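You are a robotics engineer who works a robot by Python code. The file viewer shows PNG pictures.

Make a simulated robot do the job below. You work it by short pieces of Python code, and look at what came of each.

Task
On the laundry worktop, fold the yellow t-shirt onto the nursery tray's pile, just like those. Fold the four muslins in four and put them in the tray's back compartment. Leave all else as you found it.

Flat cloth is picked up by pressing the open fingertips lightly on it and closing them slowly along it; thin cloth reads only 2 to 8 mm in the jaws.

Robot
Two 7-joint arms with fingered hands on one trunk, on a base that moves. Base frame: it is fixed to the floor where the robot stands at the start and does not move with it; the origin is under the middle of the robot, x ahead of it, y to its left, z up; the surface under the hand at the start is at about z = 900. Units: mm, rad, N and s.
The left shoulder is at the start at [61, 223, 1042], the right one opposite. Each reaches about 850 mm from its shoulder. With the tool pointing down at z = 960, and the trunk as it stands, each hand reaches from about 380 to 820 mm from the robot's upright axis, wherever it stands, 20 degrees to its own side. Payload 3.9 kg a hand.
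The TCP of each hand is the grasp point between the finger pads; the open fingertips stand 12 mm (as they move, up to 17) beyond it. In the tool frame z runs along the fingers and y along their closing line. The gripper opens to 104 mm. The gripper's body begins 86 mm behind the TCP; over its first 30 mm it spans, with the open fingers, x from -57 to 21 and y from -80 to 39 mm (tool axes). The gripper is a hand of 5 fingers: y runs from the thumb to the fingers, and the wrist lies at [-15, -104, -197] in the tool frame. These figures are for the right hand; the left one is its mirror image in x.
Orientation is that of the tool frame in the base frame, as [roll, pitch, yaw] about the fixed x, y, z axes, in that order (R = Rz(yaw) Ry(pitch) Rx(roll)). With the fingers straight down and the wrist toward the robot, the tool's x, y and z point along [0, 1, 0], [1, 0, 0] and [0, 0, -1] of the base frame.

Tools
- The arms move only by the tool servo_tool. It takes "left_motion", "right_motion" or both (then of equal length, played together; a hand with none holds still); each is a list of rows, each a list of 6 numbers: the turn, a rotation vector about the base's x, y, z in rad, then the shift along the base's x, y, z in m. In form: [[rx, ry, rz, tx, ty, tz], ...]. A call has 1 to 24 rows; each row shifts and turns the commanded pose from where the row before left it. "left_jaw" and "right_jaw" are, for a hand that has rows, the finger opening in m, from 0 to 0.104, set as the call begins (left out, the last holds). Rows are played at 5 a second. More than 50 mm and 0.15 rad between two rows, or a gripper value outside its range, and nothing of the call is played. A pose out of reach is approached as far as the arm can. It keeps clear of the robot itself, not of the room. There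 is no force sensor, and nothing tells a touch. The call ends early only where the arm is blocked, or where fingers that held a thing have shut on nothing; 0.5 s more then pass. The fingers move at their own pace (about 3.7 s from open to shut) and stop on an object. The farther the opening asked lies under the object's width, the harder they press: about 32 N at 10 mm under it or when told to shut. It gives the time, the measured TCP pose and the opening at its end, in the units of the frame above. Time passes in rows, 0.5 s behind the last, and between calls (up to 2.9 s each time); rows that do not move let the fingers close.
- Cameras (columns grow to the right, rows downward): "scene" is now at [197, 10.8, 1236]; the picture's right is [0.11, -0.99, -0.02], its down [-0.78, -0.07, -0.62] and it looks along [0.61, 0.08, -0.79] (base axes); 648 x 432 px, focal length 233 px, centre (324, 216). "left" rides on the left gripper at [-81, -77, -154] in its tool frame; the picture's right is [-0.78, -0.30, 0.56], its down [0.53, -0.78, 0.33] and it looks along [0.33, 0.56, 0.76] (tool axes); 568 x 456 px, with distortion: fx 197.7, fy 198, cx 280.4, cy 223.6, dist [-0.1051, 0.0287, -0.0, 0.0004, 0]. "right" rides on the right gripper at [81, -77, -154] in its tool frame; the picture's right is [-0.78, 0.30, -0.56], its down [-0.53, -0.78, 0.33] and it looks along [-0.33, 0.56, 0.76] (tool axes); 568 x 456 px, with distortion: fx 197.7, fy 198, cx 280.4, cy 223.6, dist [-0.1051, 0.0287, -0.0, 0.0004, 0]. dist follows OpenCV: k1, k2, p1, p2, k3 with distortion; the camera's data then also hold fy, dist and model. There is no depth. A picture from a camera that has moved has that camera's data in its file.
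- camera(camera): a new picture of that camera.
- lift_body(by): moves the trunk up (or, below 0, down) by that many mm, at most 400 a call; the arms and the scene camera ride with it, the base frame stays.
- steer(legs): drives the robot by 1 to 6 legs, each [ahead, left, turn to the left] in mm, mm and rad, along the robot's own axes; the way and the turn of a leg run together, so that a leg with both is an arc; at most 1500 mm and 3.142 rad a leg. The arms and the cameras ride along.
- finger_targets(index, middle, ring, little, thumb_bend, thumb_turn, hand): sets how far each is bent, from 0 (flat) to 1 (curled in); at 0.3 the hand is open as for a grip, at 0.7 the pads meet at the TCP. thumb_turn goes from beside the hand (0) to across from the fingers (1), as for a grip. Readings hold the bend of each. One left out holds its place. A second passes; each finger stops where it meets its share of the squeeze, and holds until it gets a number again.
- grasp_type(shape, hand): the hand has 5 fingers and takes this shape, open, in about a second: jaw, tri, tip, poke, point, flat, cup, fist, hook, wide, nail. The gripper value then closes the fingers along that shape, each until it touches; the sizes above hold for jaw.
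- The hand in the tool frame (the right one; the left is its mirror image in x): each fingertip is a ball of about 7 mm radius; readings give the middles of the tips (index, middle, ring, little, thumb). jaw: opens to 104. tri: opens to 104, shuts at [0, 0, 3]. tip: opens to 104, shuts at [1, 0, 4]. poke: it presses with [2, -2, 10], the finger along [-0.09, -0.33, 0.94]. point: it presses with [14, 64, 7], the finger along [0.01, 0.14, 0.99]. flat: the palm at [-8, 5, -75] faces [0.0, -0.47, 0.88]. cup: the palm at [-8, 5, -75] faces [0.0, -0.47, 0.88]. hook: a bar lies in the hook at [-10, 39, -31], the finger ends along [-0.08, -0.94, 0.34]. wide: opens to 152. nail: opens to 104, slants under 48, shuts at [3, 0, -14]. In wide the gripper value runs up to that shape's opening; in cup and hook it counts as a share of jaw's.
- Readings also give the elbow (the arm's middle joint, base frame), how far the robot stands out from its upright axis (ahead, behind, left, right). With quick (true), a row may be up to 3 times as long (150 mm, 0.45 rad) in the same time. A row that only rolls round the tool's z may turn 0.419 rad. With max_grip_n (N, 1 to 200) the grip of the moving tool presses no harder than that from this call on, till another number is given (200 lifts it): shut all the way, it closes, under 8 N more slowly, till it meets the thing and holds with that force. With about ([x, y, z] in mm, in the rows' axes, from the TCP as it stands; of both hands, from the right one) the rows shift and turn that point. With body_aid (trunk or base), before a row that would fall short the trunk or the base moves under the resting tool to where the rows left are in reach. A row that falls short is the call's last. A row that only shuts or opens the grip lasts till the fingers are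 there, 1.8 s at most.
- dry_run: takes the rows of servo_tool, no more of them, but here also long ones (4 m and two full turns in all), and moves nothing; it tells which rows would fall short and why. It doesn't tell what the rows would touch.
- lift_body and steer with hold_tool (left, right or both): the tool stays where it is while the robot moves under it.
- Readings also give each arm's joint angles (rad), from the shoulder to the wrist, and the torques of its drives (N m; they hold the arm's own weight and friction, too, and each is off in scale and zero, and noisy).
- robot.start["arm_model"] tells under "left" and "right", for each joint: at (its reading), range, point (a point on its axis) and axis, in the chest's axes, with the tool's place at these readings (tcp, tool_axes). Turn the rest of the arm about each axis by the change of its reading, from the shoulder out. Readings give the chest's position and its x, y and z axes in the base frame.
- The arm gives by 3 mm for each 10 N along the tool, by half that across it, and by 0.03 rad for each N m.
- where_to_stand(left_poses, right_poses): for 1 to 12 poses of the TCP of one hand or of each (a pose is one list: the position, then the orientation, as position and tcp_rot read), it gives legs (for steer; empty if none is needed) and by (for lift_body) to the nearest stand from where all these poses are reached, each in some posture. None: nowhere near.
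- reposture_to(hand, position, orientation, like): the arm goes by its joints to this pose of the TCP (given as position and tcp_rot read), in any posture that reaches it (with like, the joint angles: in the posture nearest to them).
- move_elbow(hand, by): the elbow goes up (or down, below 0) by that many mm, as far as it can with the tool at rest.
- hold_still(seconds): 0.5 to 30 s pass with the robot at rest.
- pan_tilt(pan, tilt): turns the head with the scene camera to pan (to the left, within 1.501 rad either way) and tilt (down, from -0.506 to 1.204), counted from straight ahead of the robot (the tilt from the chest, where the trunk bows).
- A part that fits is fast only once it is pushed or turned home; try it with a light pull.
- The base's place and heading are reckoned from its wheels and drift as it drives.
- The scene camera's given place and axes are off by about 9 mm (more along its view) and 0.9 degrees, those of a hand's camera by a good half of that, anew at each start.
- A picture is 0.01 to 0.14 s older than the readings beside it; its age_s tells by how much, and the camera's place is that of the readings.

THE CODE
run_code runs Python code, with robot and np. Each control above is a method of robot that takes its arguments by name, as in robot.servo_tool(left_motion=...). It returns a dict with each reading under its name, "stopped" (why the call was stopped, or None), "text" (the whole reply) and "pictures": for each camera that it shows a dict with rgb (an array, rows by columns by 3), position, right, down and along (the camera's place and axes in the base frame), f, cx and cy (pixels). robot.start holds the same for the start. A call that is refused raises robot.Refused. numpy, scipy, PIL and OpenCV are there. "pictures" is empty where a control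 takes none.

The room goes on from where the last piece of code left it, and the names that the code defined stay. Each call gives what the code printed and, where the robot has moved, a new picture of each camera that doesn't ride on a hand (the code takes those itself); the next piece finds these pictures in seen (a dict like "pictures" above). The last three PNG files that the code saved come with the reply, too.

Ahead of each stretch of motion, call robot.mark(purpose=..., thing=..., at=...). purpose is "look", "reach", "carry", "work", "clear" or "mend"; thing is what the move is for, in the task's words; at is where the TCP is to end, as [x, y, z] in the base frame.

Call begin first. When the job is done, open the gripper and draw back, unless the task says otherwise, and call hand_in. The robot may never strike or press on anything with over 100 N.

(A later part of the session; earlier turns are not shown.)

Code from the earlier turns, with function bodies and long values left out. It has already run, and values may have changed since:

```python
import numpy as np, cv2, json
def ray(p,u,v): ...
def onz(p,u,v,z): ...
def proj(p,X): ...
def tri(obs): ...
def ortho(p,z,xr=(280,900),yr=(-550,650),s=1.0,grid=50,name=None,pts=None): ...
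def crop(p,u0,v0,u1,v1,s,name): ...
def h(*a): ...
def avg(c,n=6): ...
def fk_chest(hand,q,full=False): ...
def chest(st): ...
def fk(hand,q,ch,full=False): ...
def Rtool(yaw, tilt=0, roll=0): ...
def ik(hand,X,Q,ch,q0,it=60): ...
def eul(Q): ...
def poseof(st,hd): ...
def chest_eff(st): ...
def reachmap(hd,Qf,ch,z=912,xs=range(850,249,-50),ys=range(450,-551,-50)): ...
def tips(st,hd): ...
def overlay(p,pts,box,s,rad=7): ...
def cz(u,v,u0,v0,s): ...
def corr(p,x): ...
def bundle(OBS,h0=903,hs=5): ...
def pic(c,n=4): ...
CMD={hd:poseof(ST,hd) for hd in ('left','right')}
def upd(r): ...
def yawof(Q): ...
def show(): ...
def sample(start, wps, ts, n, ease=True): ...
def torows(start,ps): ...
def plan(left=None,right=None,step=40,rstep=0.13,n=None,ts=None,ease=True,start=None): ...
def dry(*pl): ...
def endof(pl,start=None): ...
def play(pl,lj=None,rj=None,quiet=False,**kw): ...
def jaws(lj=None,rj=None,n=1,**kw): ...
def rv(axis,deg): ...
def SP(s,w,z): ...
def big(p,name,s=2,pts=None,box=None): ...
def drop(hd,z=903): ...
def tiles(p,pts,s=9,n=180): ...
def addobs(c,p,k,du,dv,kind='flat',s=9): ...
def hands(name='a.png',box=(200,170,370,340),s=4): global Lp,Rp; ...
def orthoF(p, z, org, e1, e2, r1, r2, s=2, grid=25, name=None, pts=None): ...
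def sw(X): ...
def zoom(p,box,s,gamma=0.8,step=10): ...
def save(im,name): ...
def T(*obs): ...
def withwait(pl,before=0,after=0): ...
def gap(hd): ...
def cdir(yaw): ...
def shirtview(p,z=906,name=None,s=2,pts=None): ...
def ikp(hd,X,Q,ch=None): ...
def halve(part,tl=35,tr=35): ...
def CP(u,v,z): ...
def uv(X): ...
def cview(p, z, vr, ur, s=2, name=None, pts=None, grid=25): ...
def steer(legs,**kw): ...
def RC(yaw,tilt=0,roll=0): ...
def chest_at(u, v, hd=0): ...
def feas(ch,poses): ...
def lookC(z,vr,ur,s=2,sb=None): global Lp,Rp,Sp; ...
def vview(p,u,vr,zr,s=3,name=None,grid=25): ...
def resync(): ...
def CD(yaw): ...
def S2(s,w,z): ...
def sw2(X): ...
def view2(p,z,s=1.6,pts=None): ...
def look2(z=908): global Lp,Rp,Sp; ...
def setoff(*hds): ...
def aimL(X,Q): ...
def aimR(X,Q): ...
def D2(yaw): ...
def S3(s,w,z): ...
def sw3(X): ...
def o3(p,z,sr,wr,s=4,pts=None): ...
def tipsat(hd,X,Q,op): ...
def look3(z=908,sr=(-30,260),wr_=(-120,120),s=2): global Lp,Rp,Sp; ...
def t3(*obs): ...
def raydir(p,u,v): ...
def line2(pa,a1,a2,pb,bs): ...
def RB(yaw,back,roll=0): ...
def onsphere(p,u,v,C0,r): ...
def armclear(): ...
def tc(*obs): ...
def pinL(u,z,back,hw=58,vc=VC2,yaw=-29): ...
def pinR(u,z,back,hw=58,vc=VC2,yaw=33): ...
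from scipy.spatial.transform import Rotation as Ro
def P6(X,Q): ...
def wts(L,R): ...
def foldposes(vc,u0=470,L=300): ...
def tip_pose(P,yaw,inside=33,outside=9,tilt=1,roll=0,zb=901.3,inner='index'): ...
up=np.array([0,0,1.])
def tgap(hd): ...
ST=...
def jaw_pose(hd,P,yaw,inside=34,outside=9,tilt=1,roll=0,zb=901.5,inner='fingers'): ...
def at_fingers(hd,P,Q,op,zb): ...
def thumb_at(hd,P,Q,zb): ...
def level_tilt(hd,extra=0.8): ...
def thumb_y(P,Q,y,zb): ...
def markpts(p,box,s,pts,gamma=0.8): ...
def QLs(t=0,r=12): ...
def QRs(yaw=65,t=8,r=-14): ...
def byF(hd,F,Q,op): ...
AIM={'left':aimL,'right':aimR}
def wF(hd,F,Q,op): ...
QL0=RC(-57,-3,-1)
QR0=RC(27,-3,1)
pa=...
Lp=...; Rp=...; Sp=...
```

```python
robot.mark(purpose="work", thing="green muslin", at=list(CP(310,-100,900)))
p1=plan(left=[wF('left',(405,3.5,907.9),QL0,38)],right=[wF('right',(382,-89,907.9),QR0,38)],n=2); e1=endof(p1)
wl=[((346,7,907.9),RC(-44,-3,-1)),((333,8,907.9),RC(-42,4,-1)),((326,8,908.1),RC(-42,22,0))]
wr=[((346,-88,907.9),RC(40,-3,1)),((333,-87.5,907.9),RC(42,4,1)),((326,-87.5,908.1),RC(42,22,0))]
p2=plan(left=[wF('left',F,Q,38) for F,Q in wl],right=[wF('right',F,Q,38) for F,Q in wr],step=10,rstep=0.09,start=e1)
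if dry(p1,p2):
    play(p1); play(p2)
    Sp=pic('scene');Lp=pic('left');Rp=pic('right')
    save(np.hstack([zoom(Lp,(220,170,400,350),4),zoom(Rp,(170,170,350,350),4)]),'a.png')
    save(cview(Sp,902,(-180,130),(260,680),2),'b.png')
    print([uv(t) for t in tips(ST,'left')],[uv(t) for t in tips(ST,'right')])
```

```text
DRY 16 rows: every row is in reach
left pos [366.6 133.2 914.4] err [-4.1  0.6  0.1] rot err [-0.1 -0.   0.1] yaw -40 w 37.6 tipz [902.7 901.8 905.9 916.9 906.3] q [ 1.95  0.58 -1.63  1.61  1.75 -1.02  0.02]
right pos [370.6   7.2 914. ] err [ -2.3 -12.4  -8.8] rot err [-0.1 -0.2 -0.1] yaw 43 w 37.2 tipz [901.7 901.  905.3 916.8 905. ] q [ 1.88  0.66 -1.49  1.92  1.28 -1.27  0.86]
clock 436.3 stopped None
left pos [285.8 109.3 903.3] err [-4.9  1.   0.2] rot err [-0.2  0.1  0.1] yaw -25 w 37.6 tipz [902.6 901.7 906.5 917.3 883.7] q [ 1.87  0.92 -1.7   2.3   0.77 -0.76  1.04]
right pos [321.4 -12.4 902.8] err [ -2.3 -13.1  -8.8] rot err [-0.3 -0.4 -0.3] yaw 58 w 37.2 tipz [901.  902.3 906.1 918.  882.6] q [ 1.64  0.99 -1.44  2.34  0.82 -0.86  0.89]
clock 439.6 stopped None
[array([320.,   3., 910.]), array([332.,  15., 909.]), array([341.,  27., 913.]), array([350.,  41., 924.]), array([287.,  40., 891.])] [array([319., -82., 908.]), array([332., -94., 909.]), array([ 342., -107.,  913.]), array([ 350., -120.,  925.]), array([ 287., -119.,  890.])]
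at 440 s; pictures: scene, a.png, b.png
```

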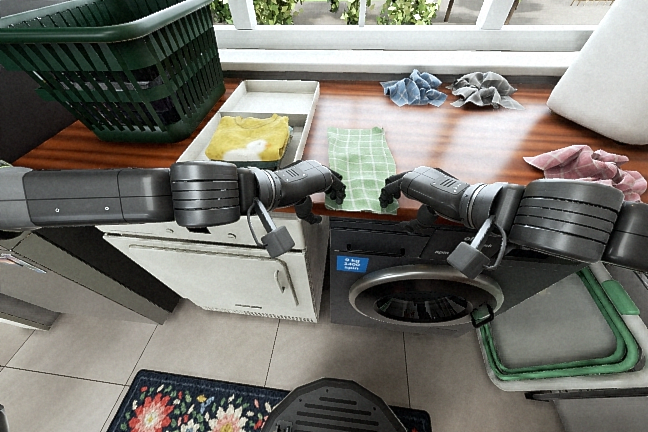

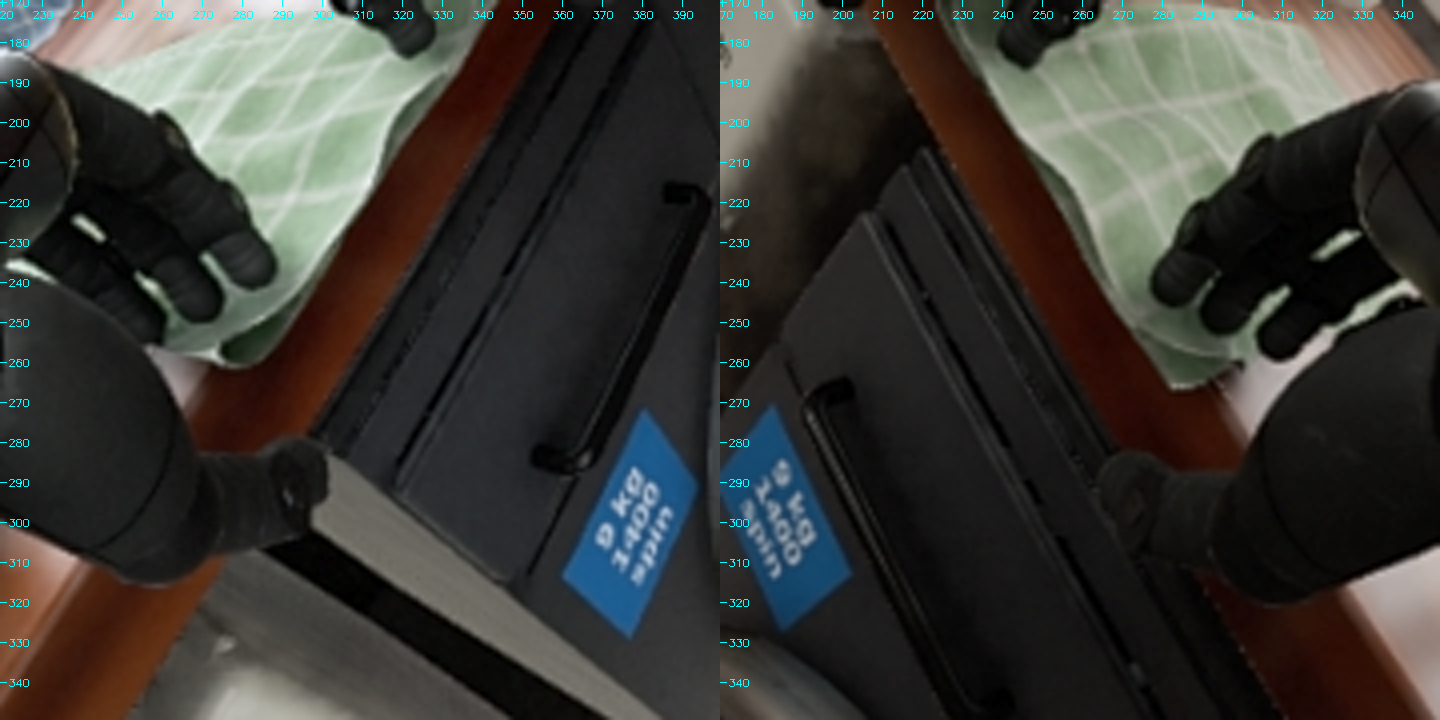

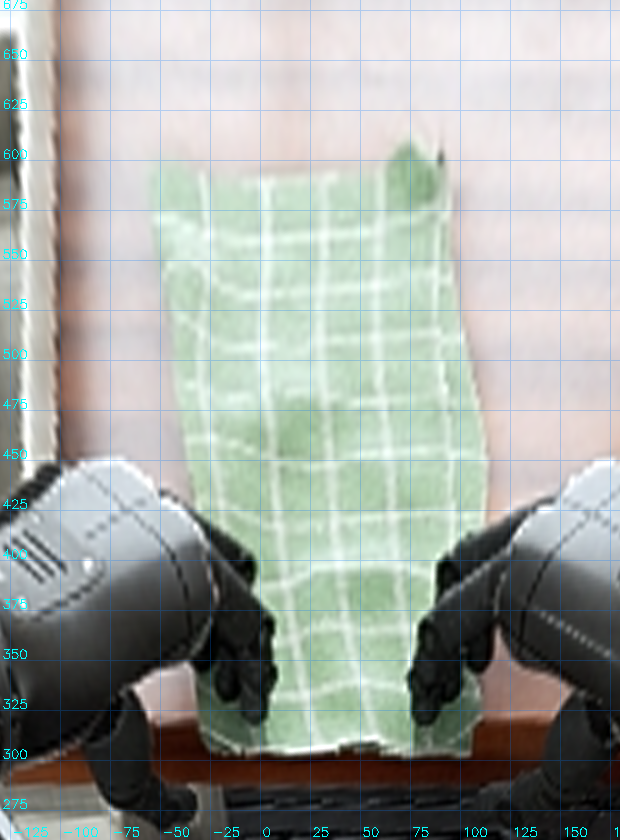

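```python
def rowsplan(left=None,right=None):
    """plan with exactly these rows"""
    way={}; rows={}
    for hd,L in (('left',left),('right',right)):
        if L is None: continue
        X,Q=CMD[hd]; R=[]
        for X2,Q2 in L:
            R.append([float(a) for a in Ro.from_matrix(Q2@Q.T).as_rotvec()]+[float(a) for a in (X2-X)/1000]); X,Q=X2,Q2
        way[hd]=L; rows[hd]=R
    return way,rows
def edge_close(vl,vr,ql,qr,op0=38,u0=326,z0=908.1):
    n=int(np.ceil(op0/5.6)); L=[];R=[]
    for k in range(1,n+1):
        op=max(0,op0-5.6*k); f=k/n; u=u0-3*f; z=z0+6.5*max(0,(f-0.25)/0.75)**1.5
        if vl is not None: L.append(wF('left',(u,vl,z),ql,op))
        if vr is not None: R.append(wF('right',(u,vr,z),qr,op))
    return rowsplan(L or None,R or None)
QL=RC(-42,22,0); QR=RC(42,22,0)
pc=edge_close(8,-87.5,QL,QR)
if dry(pc):
    play(withwait(pc,after=2),lj=0,rj=0,max_grip_n=14); print(gap('left'),gap('right'))
    robot.mark(purpose="work", thing="green muslin", at=list(CP(572,-72,922)))
    play(plan(left=[aimL(CP(330,15,950),RC(-38,18,-1))],right=[aimR(CP(330,-93,950),RC(38,18,1))],step=14)); print(gap('left'),gap('right'))
    Sp=pic('scene',2);Lp=pic('left',2);Rp=pic('right',2)
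    save(np.hstack([zoom(Lp,(220,150,400,330),4),zoom(Rp,(170,150,350,330),4)]),'a.png')
```

```text
DRY 7 rows: every row is in reach
left pos [299.5 100.9 916.1] err [-4.2  1.1 -0.6] rot err [-0.2  0.2  0.1] yaw -25 w 0.0 tipz [906.3 904.8 908.4 920.1 902. ] q [ 1.9   0.87 -1.68  2.26  0.83 -0.77  1.02]
right pos [327.9   2.1 915.3] err [ -2.1 -12.8  -9.9] rot err [-0.2 -0.3 -0.3] yaw 58 w 0.0 tipz [905.4 905.7 906.9 920.6 901.3] q [ 1.67  0.94 -1.42  2.3   0.86 -0.89  0.88]
clock 441.8 stopped None
[12.7 13.7] [13.3 13. ]
left pos [312.2 108.2 950.4] err [-4.5  0.8 -0.8] rot err [-0.2 -0.1  0.1] yaw -21 w 0.0 tipz [940.5 939.  942.3 953.9 936.7] q [ 2.03  0.82 -1.67  2.18  1.04 -0.85  0.98]
right pos [341.5   4.4 950.3] err [ -3.1 -12.6  -9.4] rot err [-0.2 -0.2 -0.2] yaw 54 w 0.0 tipz [940.4 938.6 941.4 955.  937.7] q [ 1.78  0.87 -1.38  2.22  1.04 -1.02  0.87]
clock 443.3 stopped None
[13.1 11.3] [12.5 10.7]
at 443 s; pictures: scene, a.png
```

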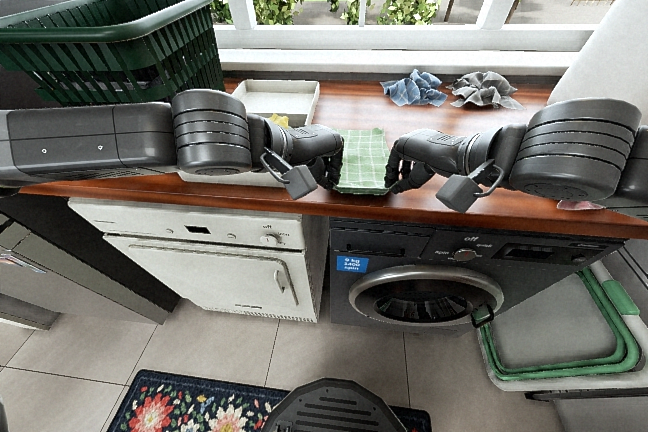

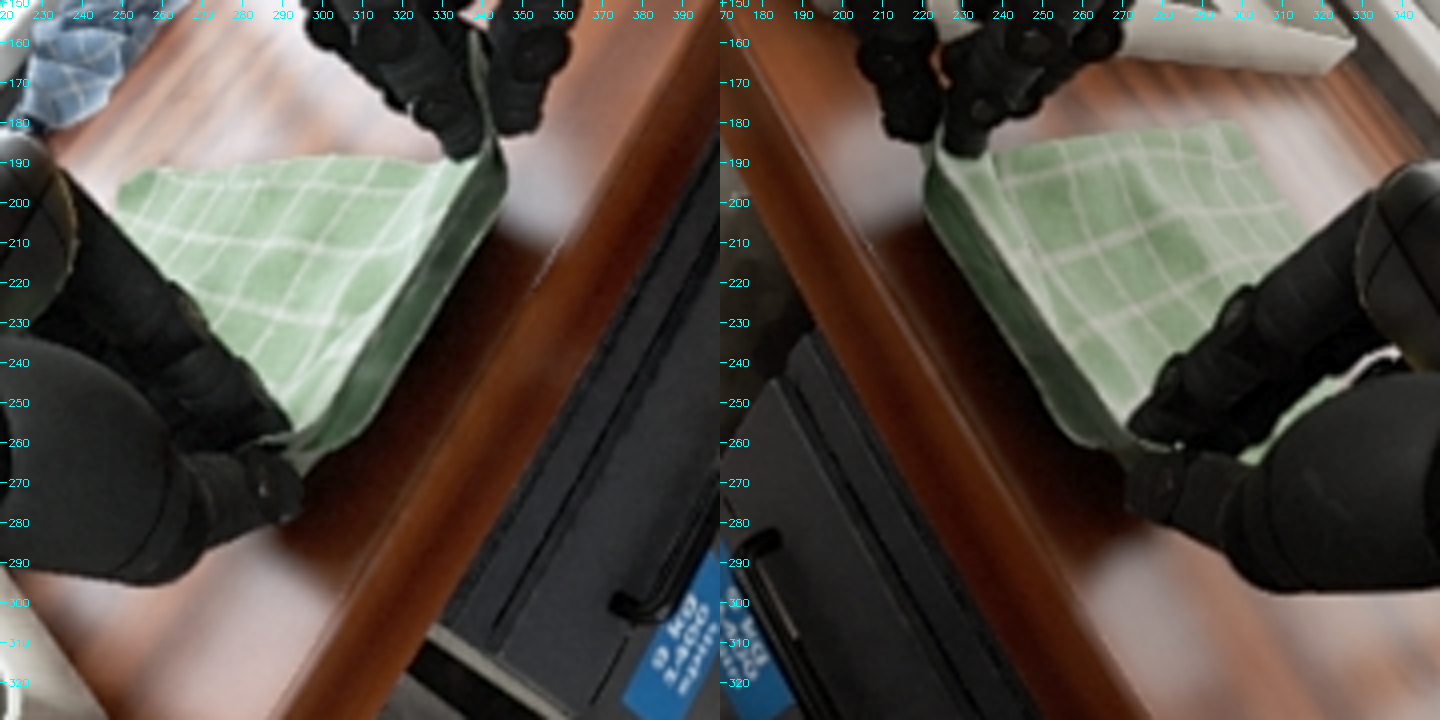

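```python
arc=[(368,1000,36,12,3,3),(440,1022,31,4,8,9),(505,1000,26,-4,12,15),(545,962,22,-8,15,19)]
pl=plan(left=[aimL(CP(u,15+dv,z),RC(-y+3,t,-r)) for u,z,y,t,r,dv in arc],right=[aimR(CP(u+2,-93+dv,z),RC(y+3,t,r)) for u,z,y,t,r,dv in arc],step=22)
if dry(pl):
    play(pl); print(gap('left'),gap('right'))
    Sp=pic('scene',2);Lp=pic('left',2);Rp=pic('right',2)
    save(np.hstack([zoom(Lp,(220,130,460,370),3),zoom(Rp,(110,130,350,370),3)]),'a.png')
    save(np.hstack([cview(p,902,(-140,100),(400,680),2) for p in (Sp,Lp,Rp)]),'b.png')
```

```text
DRY 15 rows: every row is in reach
left pos [512.4 188.4 962.4] err [-5.   1.7 -0.8] rot err [-0.2  0.2  0. ] yaw -5 w 0.0 tipz [951.9 947.4 948.  955.1 952.8] q [ 1.93  0.19 -1.53  0.64  1.8  -1.22  0.17]
right pos [544.7  84.9 962.4] err [ -2.5 -12.   -9.3] rot err [-0.2 -0.5 -0. ] yaw 44 w 0.0 tipz [951.3 945.6 947.2 956.5 951.7] q [ 1.89  0.13 -1.35  0.57  1.66 -1.29  0.07]
clock 447.4 stopped None
[13.3 12. ] [11.6 11.5]
at 447 s; pictures: scene, a.png, b.png
```

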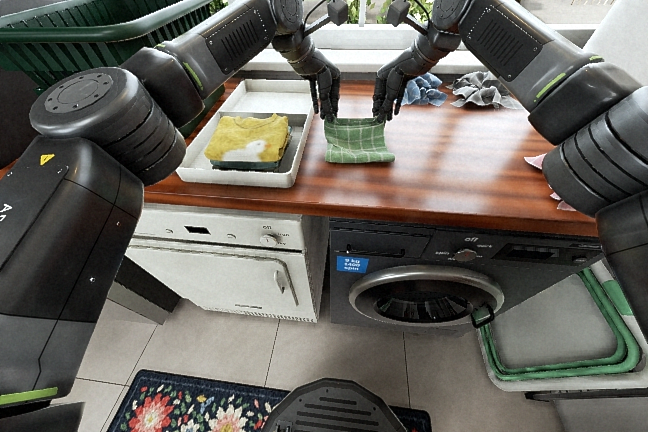

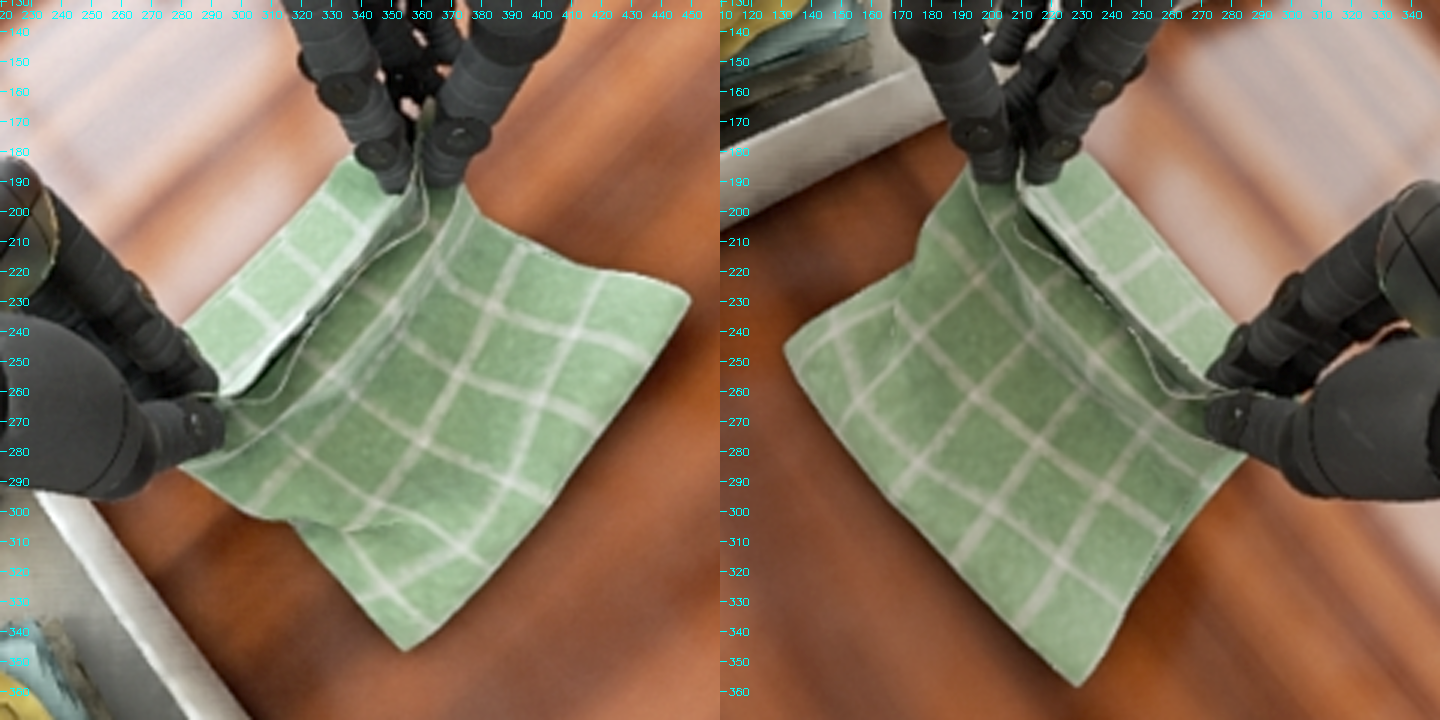

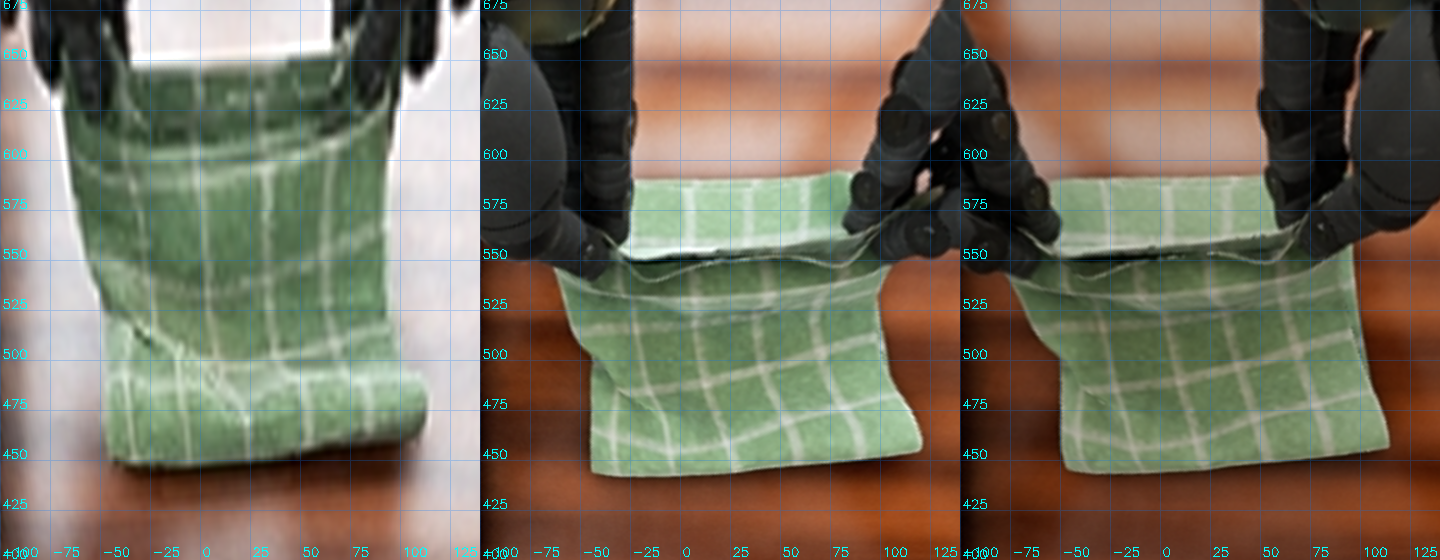

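```python
import inspect
show()
```

```text
left pos [512.4 188.4 962.4] err [-5.   1.7 -0.8] rot err [-0.2  0.2  0. ] yaw -5 w 0.0 tipz [951.9 947.4 948.  955.1 952.8] q [ 1.93  0.19 -1.53  0.64  1.8  -1.22  0.17]
right pos [544.7  84.9 962.4] err [ -2.5 -12.   -9.3] rot err [-0.2 -0.5 -0. ] yaw 44 w 0.0 tipz [951.3 945.6 947.2 956.5 951.7] q [ 1.89  0.13 -1.35  0.57  1.66 -1.29  0.07]
clock 447.4 stopped None
at 447 s; pictures: none, as the robot has not moved
```

```python
Sp=pic('scene');Lp=pic('left');Rp=pic('right')
save(cview(Sp,905,(-220,160),(300,700),s=2.5),'a.png')
save(np.hstack([zoom(Lp,(0,0,568,456),1.5,step=50),zoom(Rp,(0,0,568,456),1.5,step=50)]),'b.png')
save(zoom(Sp,(0,0,648,432),2,step=50),'c.png')
print(uv(poseof(ST,'left')[0]),uv(poseof(ST,'right')[0]),gap('left'),gap('right'))
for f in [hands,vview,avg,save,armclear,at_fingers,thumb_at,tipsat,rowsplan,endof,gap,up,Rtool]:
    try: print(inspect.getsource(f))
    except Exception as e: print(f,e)
```

```text
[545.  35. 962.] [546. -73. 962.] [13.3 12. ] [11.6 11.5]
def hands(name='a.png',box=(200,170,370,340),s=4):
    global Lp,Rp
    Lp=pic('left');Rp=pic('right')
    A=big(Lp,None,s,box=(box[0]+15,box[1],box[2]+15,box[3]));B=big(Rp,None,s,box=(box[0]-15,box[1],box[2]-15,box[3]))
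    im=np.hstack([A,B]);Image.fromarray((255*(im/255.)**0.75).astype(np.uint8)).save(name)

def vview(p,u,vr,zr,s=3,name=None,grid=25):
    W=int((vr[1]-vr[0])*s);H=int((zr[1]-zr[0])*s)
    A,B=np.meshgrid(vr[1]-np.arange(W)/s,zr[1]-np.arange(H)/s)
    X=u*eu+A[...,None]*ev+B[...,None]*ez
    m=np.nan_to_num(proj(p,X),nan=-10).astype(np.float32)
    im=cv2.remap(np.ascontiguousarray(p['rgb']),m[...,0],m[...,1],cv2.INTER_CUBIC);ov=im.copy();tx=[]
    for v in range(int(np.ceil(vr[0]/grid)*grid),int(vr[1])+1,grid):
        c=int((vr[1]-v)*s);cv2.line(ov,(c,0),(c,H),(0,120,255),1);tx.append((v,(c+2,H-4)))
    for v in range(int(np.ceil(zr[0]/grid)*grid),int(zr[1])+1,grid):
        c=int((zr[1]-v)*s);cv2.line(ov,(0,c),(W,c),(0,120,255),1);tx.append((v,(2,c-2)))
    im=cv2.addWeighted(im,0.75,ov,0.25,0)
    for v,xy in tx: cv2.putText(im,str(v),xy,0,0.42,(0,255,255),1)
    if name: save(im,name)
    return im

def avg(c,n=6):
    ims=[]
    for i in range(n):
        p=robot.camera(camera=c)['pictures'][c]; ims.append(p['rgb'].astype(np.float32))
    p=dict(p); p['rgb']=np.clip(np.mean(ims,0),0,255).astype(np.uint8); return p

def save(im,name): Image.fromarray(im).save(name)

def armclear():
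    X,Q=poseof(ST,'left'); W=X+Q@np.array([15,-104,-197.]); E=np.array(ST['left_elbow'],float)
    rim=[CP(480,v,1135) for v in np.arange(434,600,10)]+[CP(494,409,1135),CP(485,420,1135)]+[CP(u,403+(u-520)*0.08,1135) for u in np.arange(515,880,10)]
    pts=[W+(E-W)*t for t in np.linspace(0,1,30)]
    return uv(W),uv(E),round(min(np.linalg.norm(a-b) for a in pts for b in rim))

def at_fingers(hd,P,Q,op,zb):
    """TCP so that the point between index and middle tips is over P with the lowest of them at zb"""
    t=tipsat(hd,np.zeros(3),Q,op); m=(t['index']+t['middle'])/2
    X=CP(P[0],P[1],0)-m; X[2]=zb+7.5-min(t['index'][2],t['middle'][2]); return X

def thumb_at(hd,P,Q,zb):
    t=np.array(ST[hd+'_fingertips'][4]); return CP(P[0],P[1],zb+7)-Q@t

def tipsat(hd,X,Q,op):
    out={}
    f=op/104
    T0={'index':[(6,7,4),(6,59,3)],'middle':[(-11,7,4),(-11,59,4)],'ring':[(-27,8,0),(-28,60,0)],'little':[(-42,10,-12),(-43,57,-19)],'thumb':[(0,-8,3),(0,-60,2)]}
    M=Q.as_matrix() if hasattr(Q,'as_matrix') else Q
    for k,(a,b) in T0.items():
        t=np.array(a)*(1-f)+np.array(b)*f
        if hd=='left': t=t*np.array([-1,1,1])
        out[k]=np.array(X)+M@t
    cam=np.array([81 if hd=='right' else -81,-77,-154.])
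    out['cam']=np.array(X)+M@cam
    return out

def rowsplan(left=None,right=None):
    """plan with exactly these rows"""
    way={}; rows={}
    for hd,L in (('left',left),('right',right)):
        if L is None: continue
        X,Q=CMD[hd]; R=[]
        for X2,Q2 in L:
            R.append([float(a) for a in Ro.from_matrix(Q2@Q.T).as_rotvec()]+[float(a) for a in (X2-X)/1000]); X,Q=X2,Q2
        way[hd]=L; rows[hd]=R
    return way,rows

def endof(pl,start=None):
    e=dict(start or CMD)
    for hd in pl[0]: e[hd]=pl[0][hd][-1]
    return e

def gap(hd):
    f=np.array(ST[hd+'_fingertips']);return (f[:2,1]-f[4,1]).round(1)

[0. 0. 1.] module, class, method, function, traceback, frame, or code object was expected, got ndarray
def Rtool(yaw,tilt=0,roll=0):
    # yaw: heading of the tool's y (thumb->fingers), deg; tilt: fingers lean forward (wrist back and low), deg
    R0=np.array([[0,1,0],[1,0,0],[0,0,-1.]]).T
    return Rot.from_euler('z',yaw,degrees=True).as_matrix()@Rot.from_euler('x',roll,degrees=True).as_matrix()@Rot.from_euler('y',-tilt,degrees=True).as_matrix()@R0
at 447 s; pictures: a.png, b.png, c.png
```

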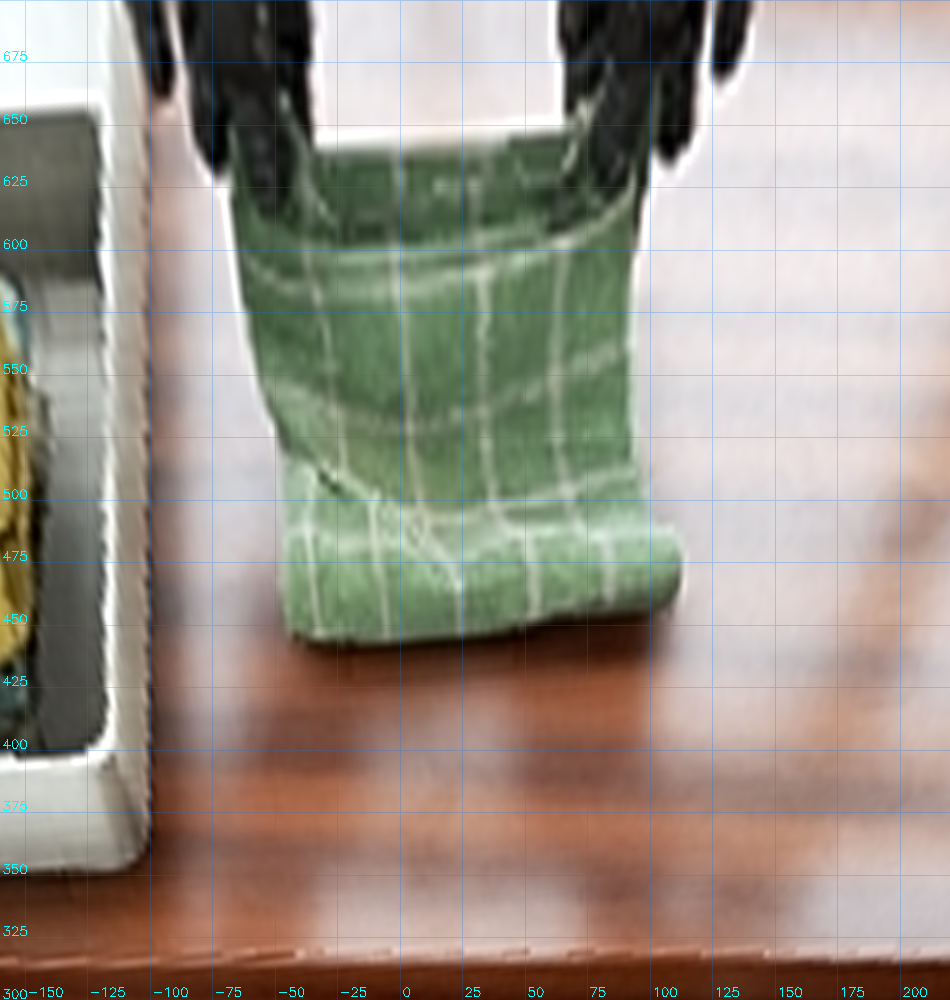

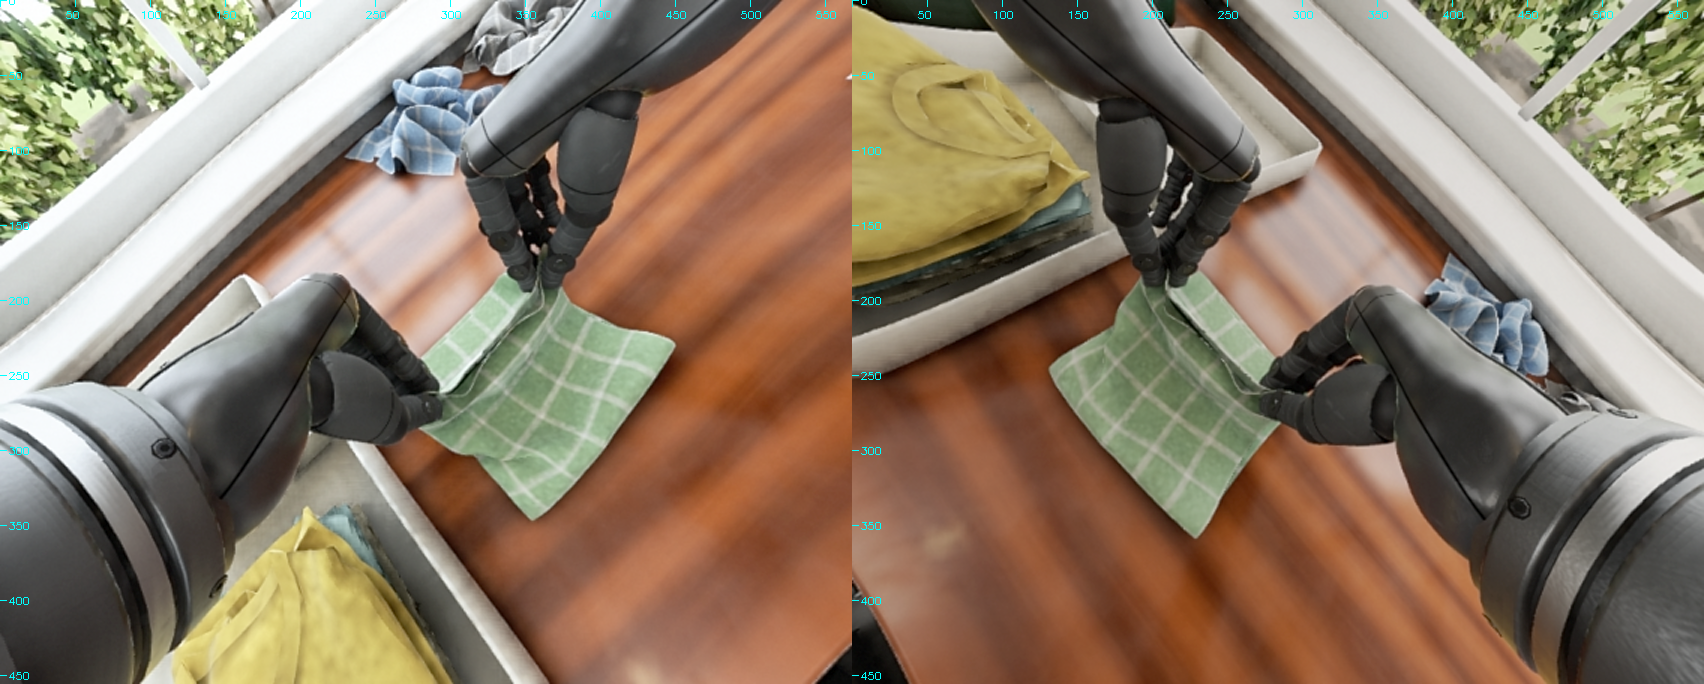

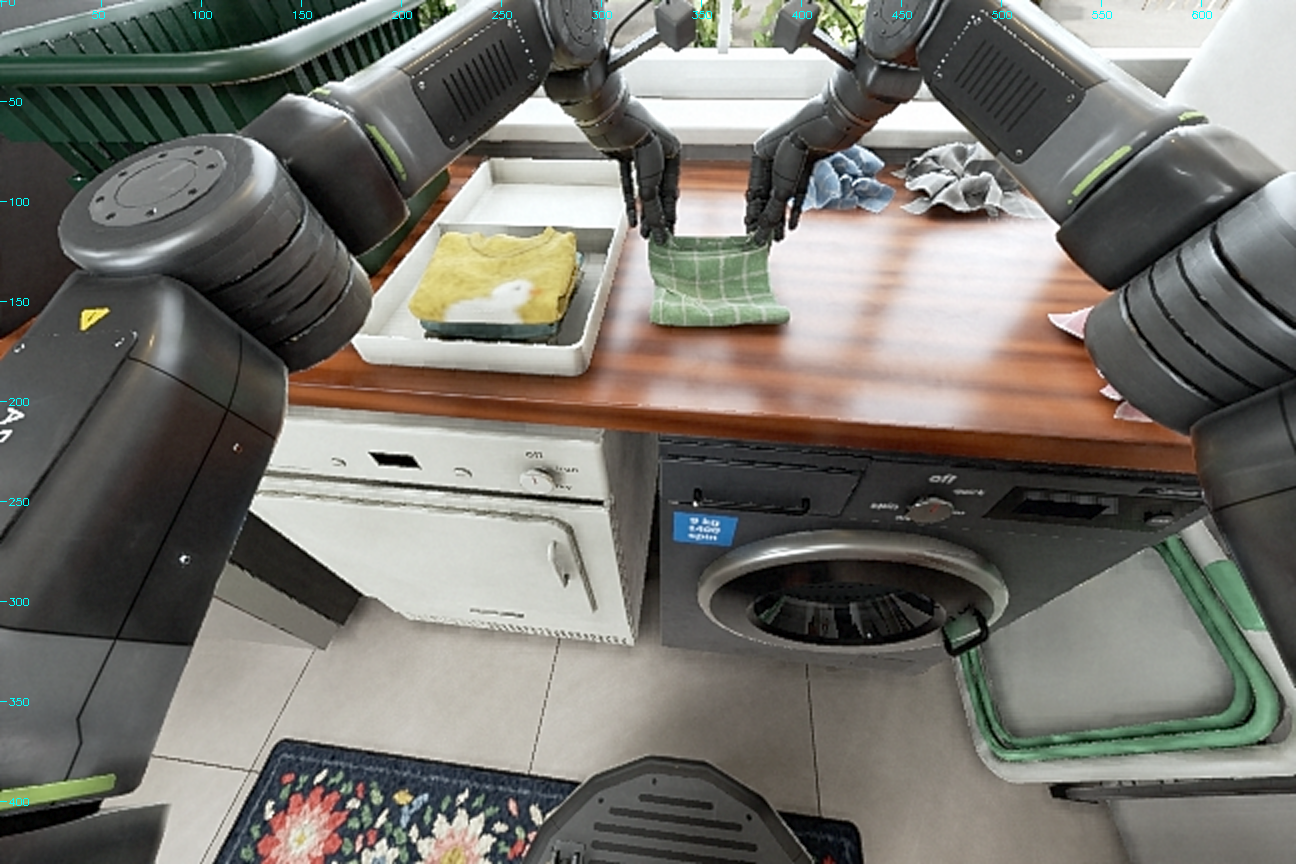

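```python
QL=RC(-19,-6,-15);QR=RC(25,-6,15)
pl=plan(left=[aimL(CP(563,35,946),QL),aimL(CP(571,35,924),QL)],right=[aimR(CP(566,-74,946),QR),aimR(CP(575,-74,924),QR)],n=6)
if dry(pl):
    robot.mark(purpose='work',thing='green muslin',at=CP(573,-20,924).tolist())
    play(pl)
    Sp=pic('scene');Lp=pic('left');Rp=pic('right')
    save(cview(Sp,905,(-220,160),(300,700),s=2.5),'a.png')
    save(np.hstack([zoom(Lp,(200,130,480,380),3,step=20),zoom(Rp,(90,130,370,380),3,step=20)]),'b.png')
    print(uv(poseof(ST,'left')[0]),uv(poseof(ST,'right')[0]),gap('left'),gap('right'))
```

```text
DRY 6 rows: every row is in reach
left pos [538.  196.7 924.6] err [-4.1  1.7 -0.6] rot err [ 0.2 -0.  -0.1] yaw -4 w 0.0 tipz [914.1 909.7 910.4 917.7 914.6] q [ 1.87  0.11 -1.51  0.46  1.79 -1.15  0.05]
right pos [571.6  92.7 924. ] err [ -2.5 -12.1  -9.7] rot err [-0.5 -0.3  0. ] yaw 43 w 0.0 tipz [913.  907.4 908.8 918.2 913.2] q [ 1.85 -0.02 -1.31  0.22  1.66 -1.23 -0.14]
clock 449.3 stopped None
[572.  36. 925.] [574. -73. 924.] [13.3 12. ] [11.6 11.5]
at 449 s; pictures: scene, a.png, b.png
```

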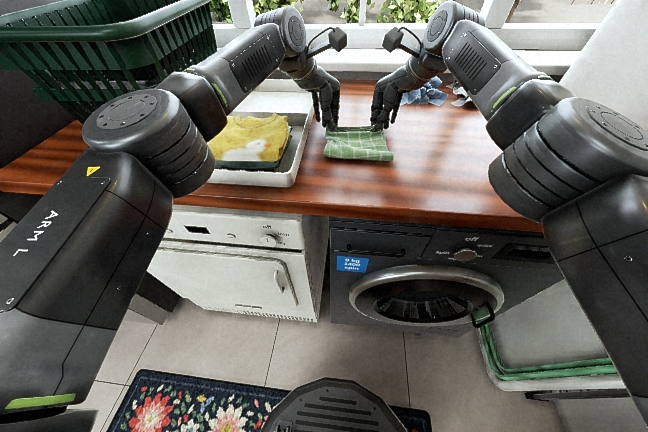

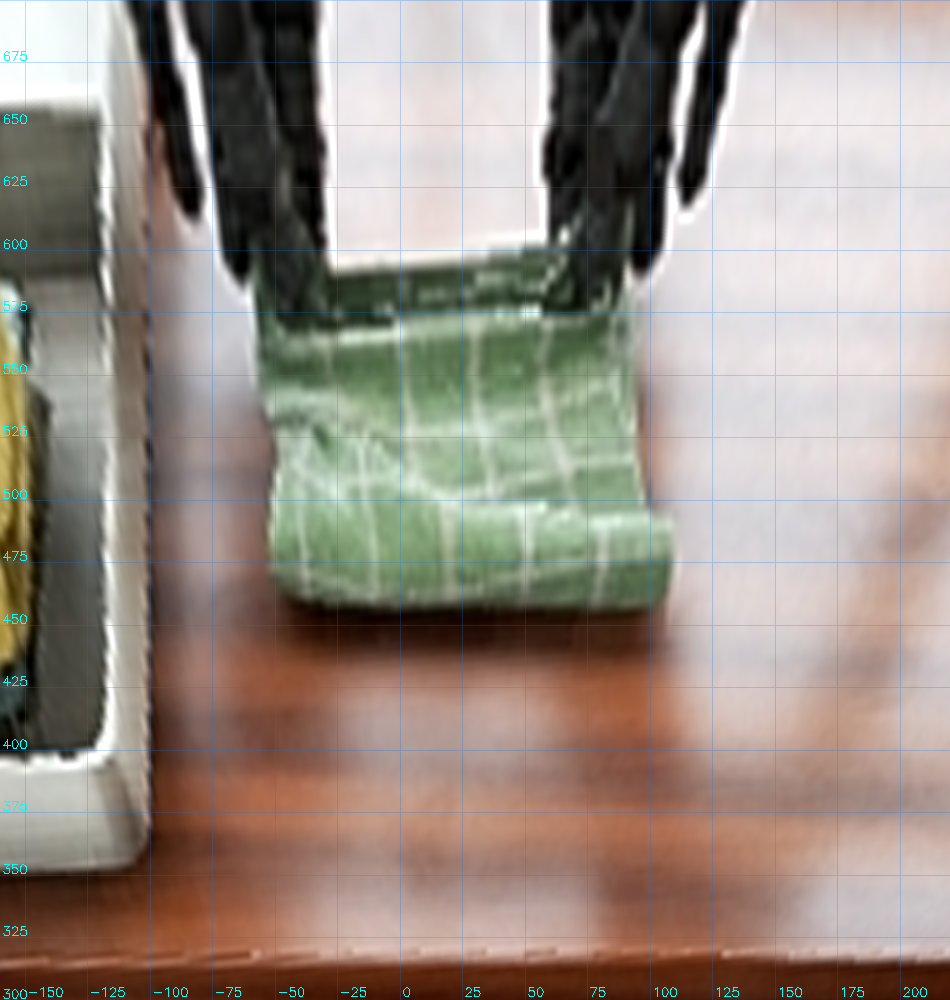

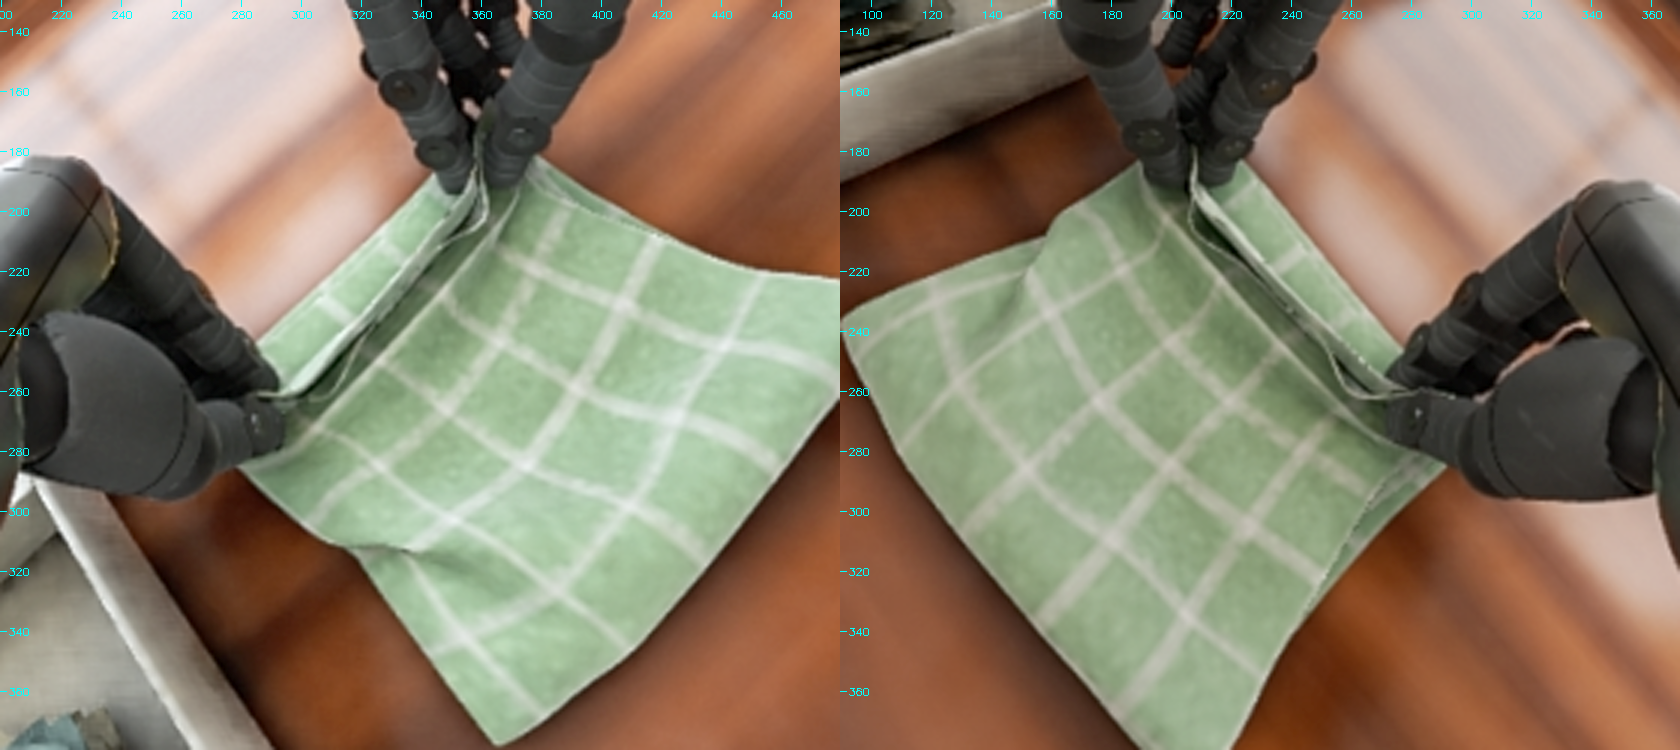

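```python
def Qs(t): return RC(-19,t,-15),RC(25,t,15)
Lw=[];Rw=[]
for du,z,t in [(0,924,-5),(2,925,-4),(5,927,-2),(8,930,0),(10,936,2),(11,948,4),(9,968,7),(0,990,8)]:
    a,b=Qs(t);Lw.append(aimL(CP(571+du,35,z),a));Rw.append(aimR(CP(575+du,-74,z),b))
pl=rowsplan(Lw,Rw)
if dry(pl):
    robot.mark(purpose='clear',thing='green muslin',at=CP(573,-20,990).tolist())
    play(pl,lj=32,rj=32)
    Sp=pic('scene');Lp=pic('left');Rp=pic('right')
    save(cview(Sp,905,(-220,160),(300,700),s=2.5),'a.png')
    save(np.hstack([zoom(Lp,(200,130,480,380),3,step=20),zoom(Rp,(90,130,370,380),3,step=20)]),'b.png')
    print(uv(poseof(ST,'left')[0]),uv(poseof(ST,'right')[0]),gap('left'),gap('right'))
```

```text
DRY 8 rows: every row is in reach
left pos [537.1 197.  990.1] err [-5.   2.  -1.1] rot err [-0.3  0.2  0.2] yaw -0 w 33.2 tipz [984.1 980.1 978.7 986.8 977.3] q [ 1.98  0.34 -1.61  0.93  1.73 -0.9   0.36]
right pos [571.8  92.5 991.1] err [ -2.3 -12.3  -8.6] rot err [-0.4 -0.3 -0.4] yaw 39 w 31.2 tipz [984.4 980.7 979.1 988.1 977.6] q [ 1.88  0.29 -1.37  0.86  1.58 -1.01  0.25]
clock 452.1 stopped None
[571.  36. 990.] [575. -74. 991.] [47.1 46.7] [47.  47.8]
at 452 s; pictures: scene, a.png, b.png
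```

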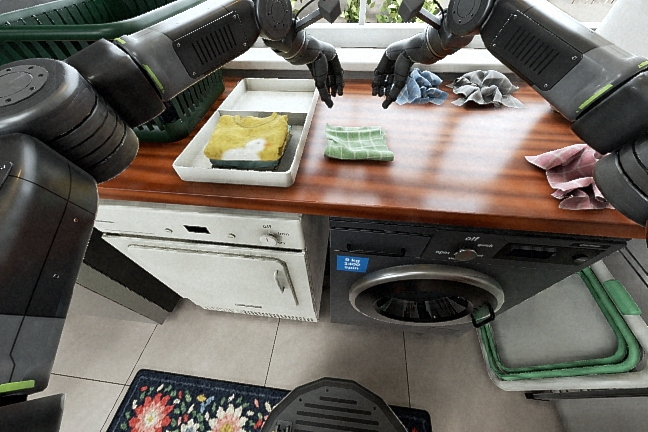

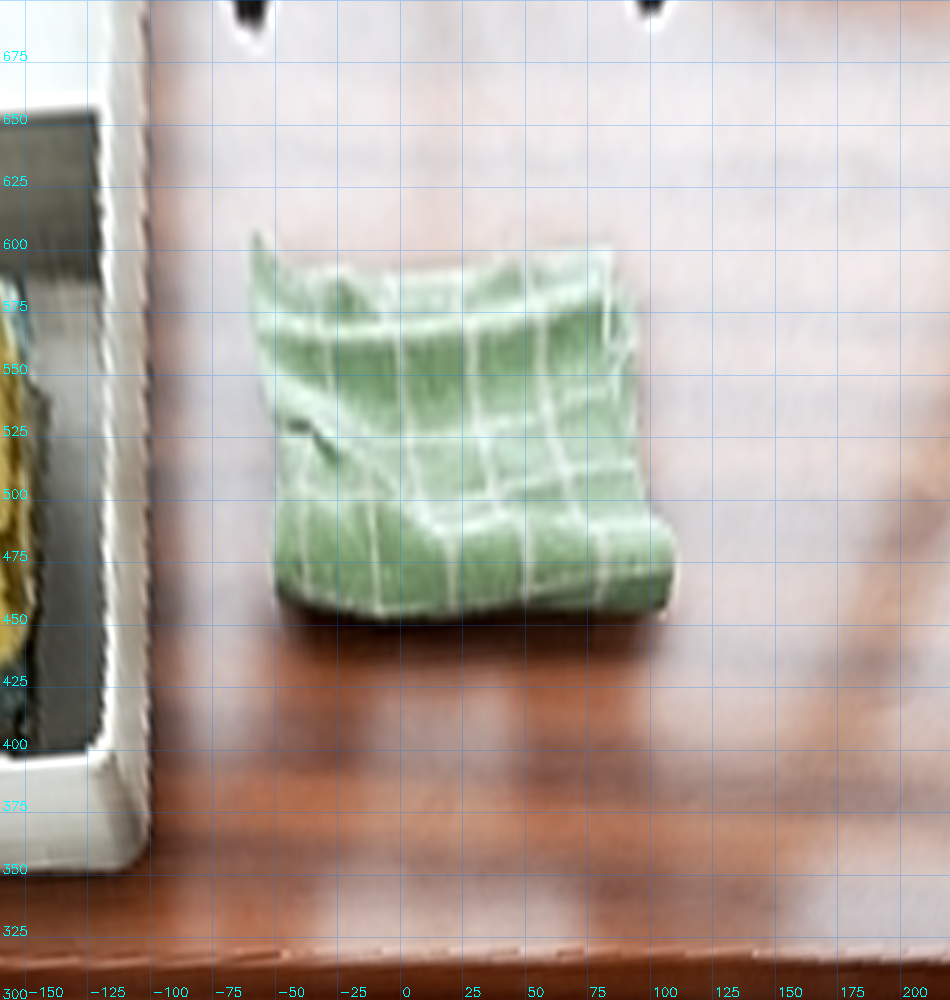

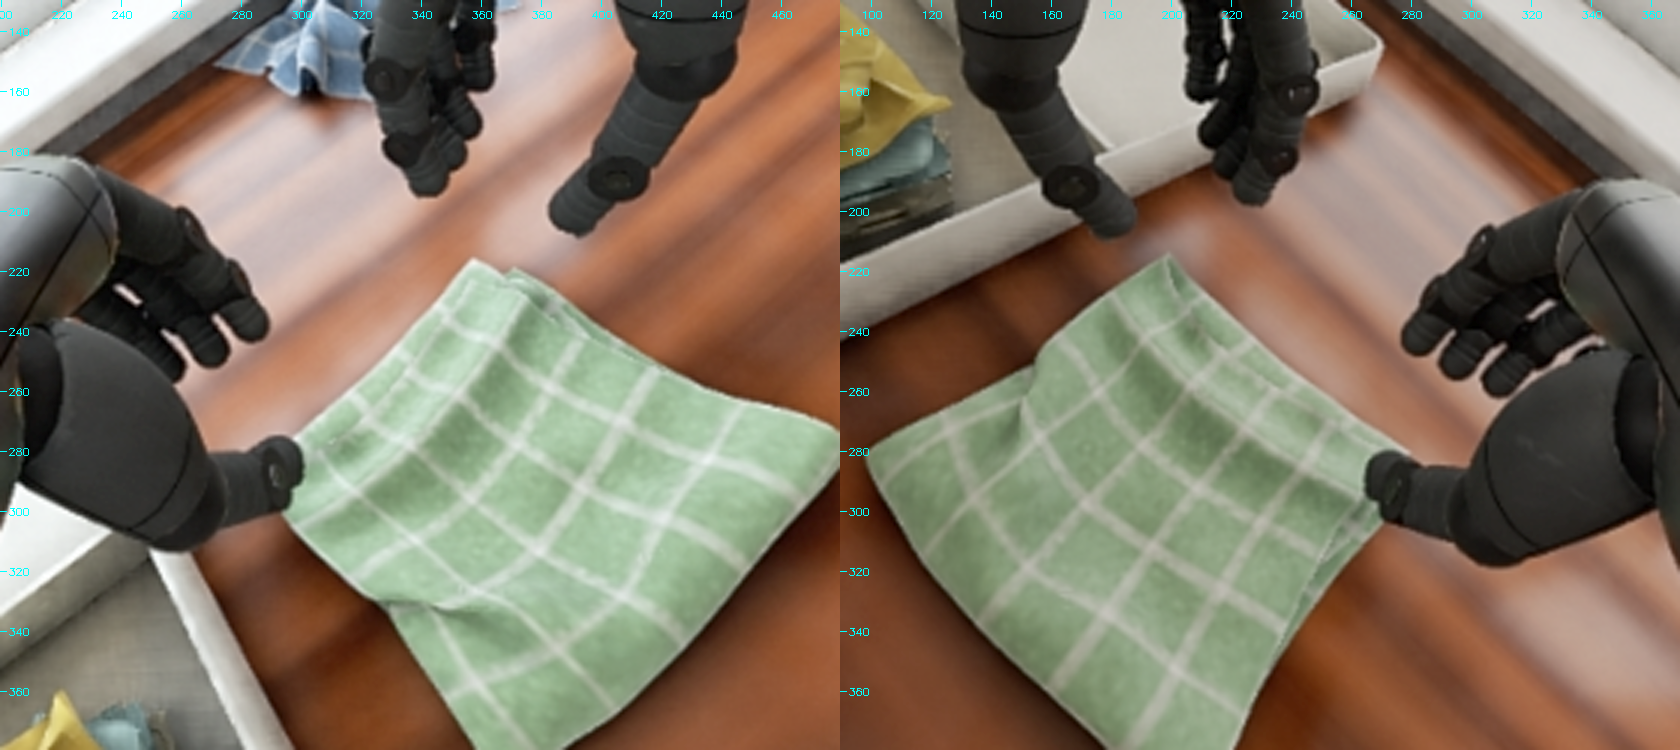

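```python
save(np.hstack([zoom(Lp,(260,200,500,420),3.5,step=20),zoom(Rp,(80,200,320,420),3.5,step=20)]),'b.png')
save(zoom(Sp,(310,110,410,175),12,step=5),'c.png')
save(np.hstack([cview(Lp,915,(-140,90),(410,630),s=3),cview(Rp,915,(-140,90),(410,630),s=3)]),'a.png')
```

```text
at 452 s; pictures: b.png, c.png, a.png
```

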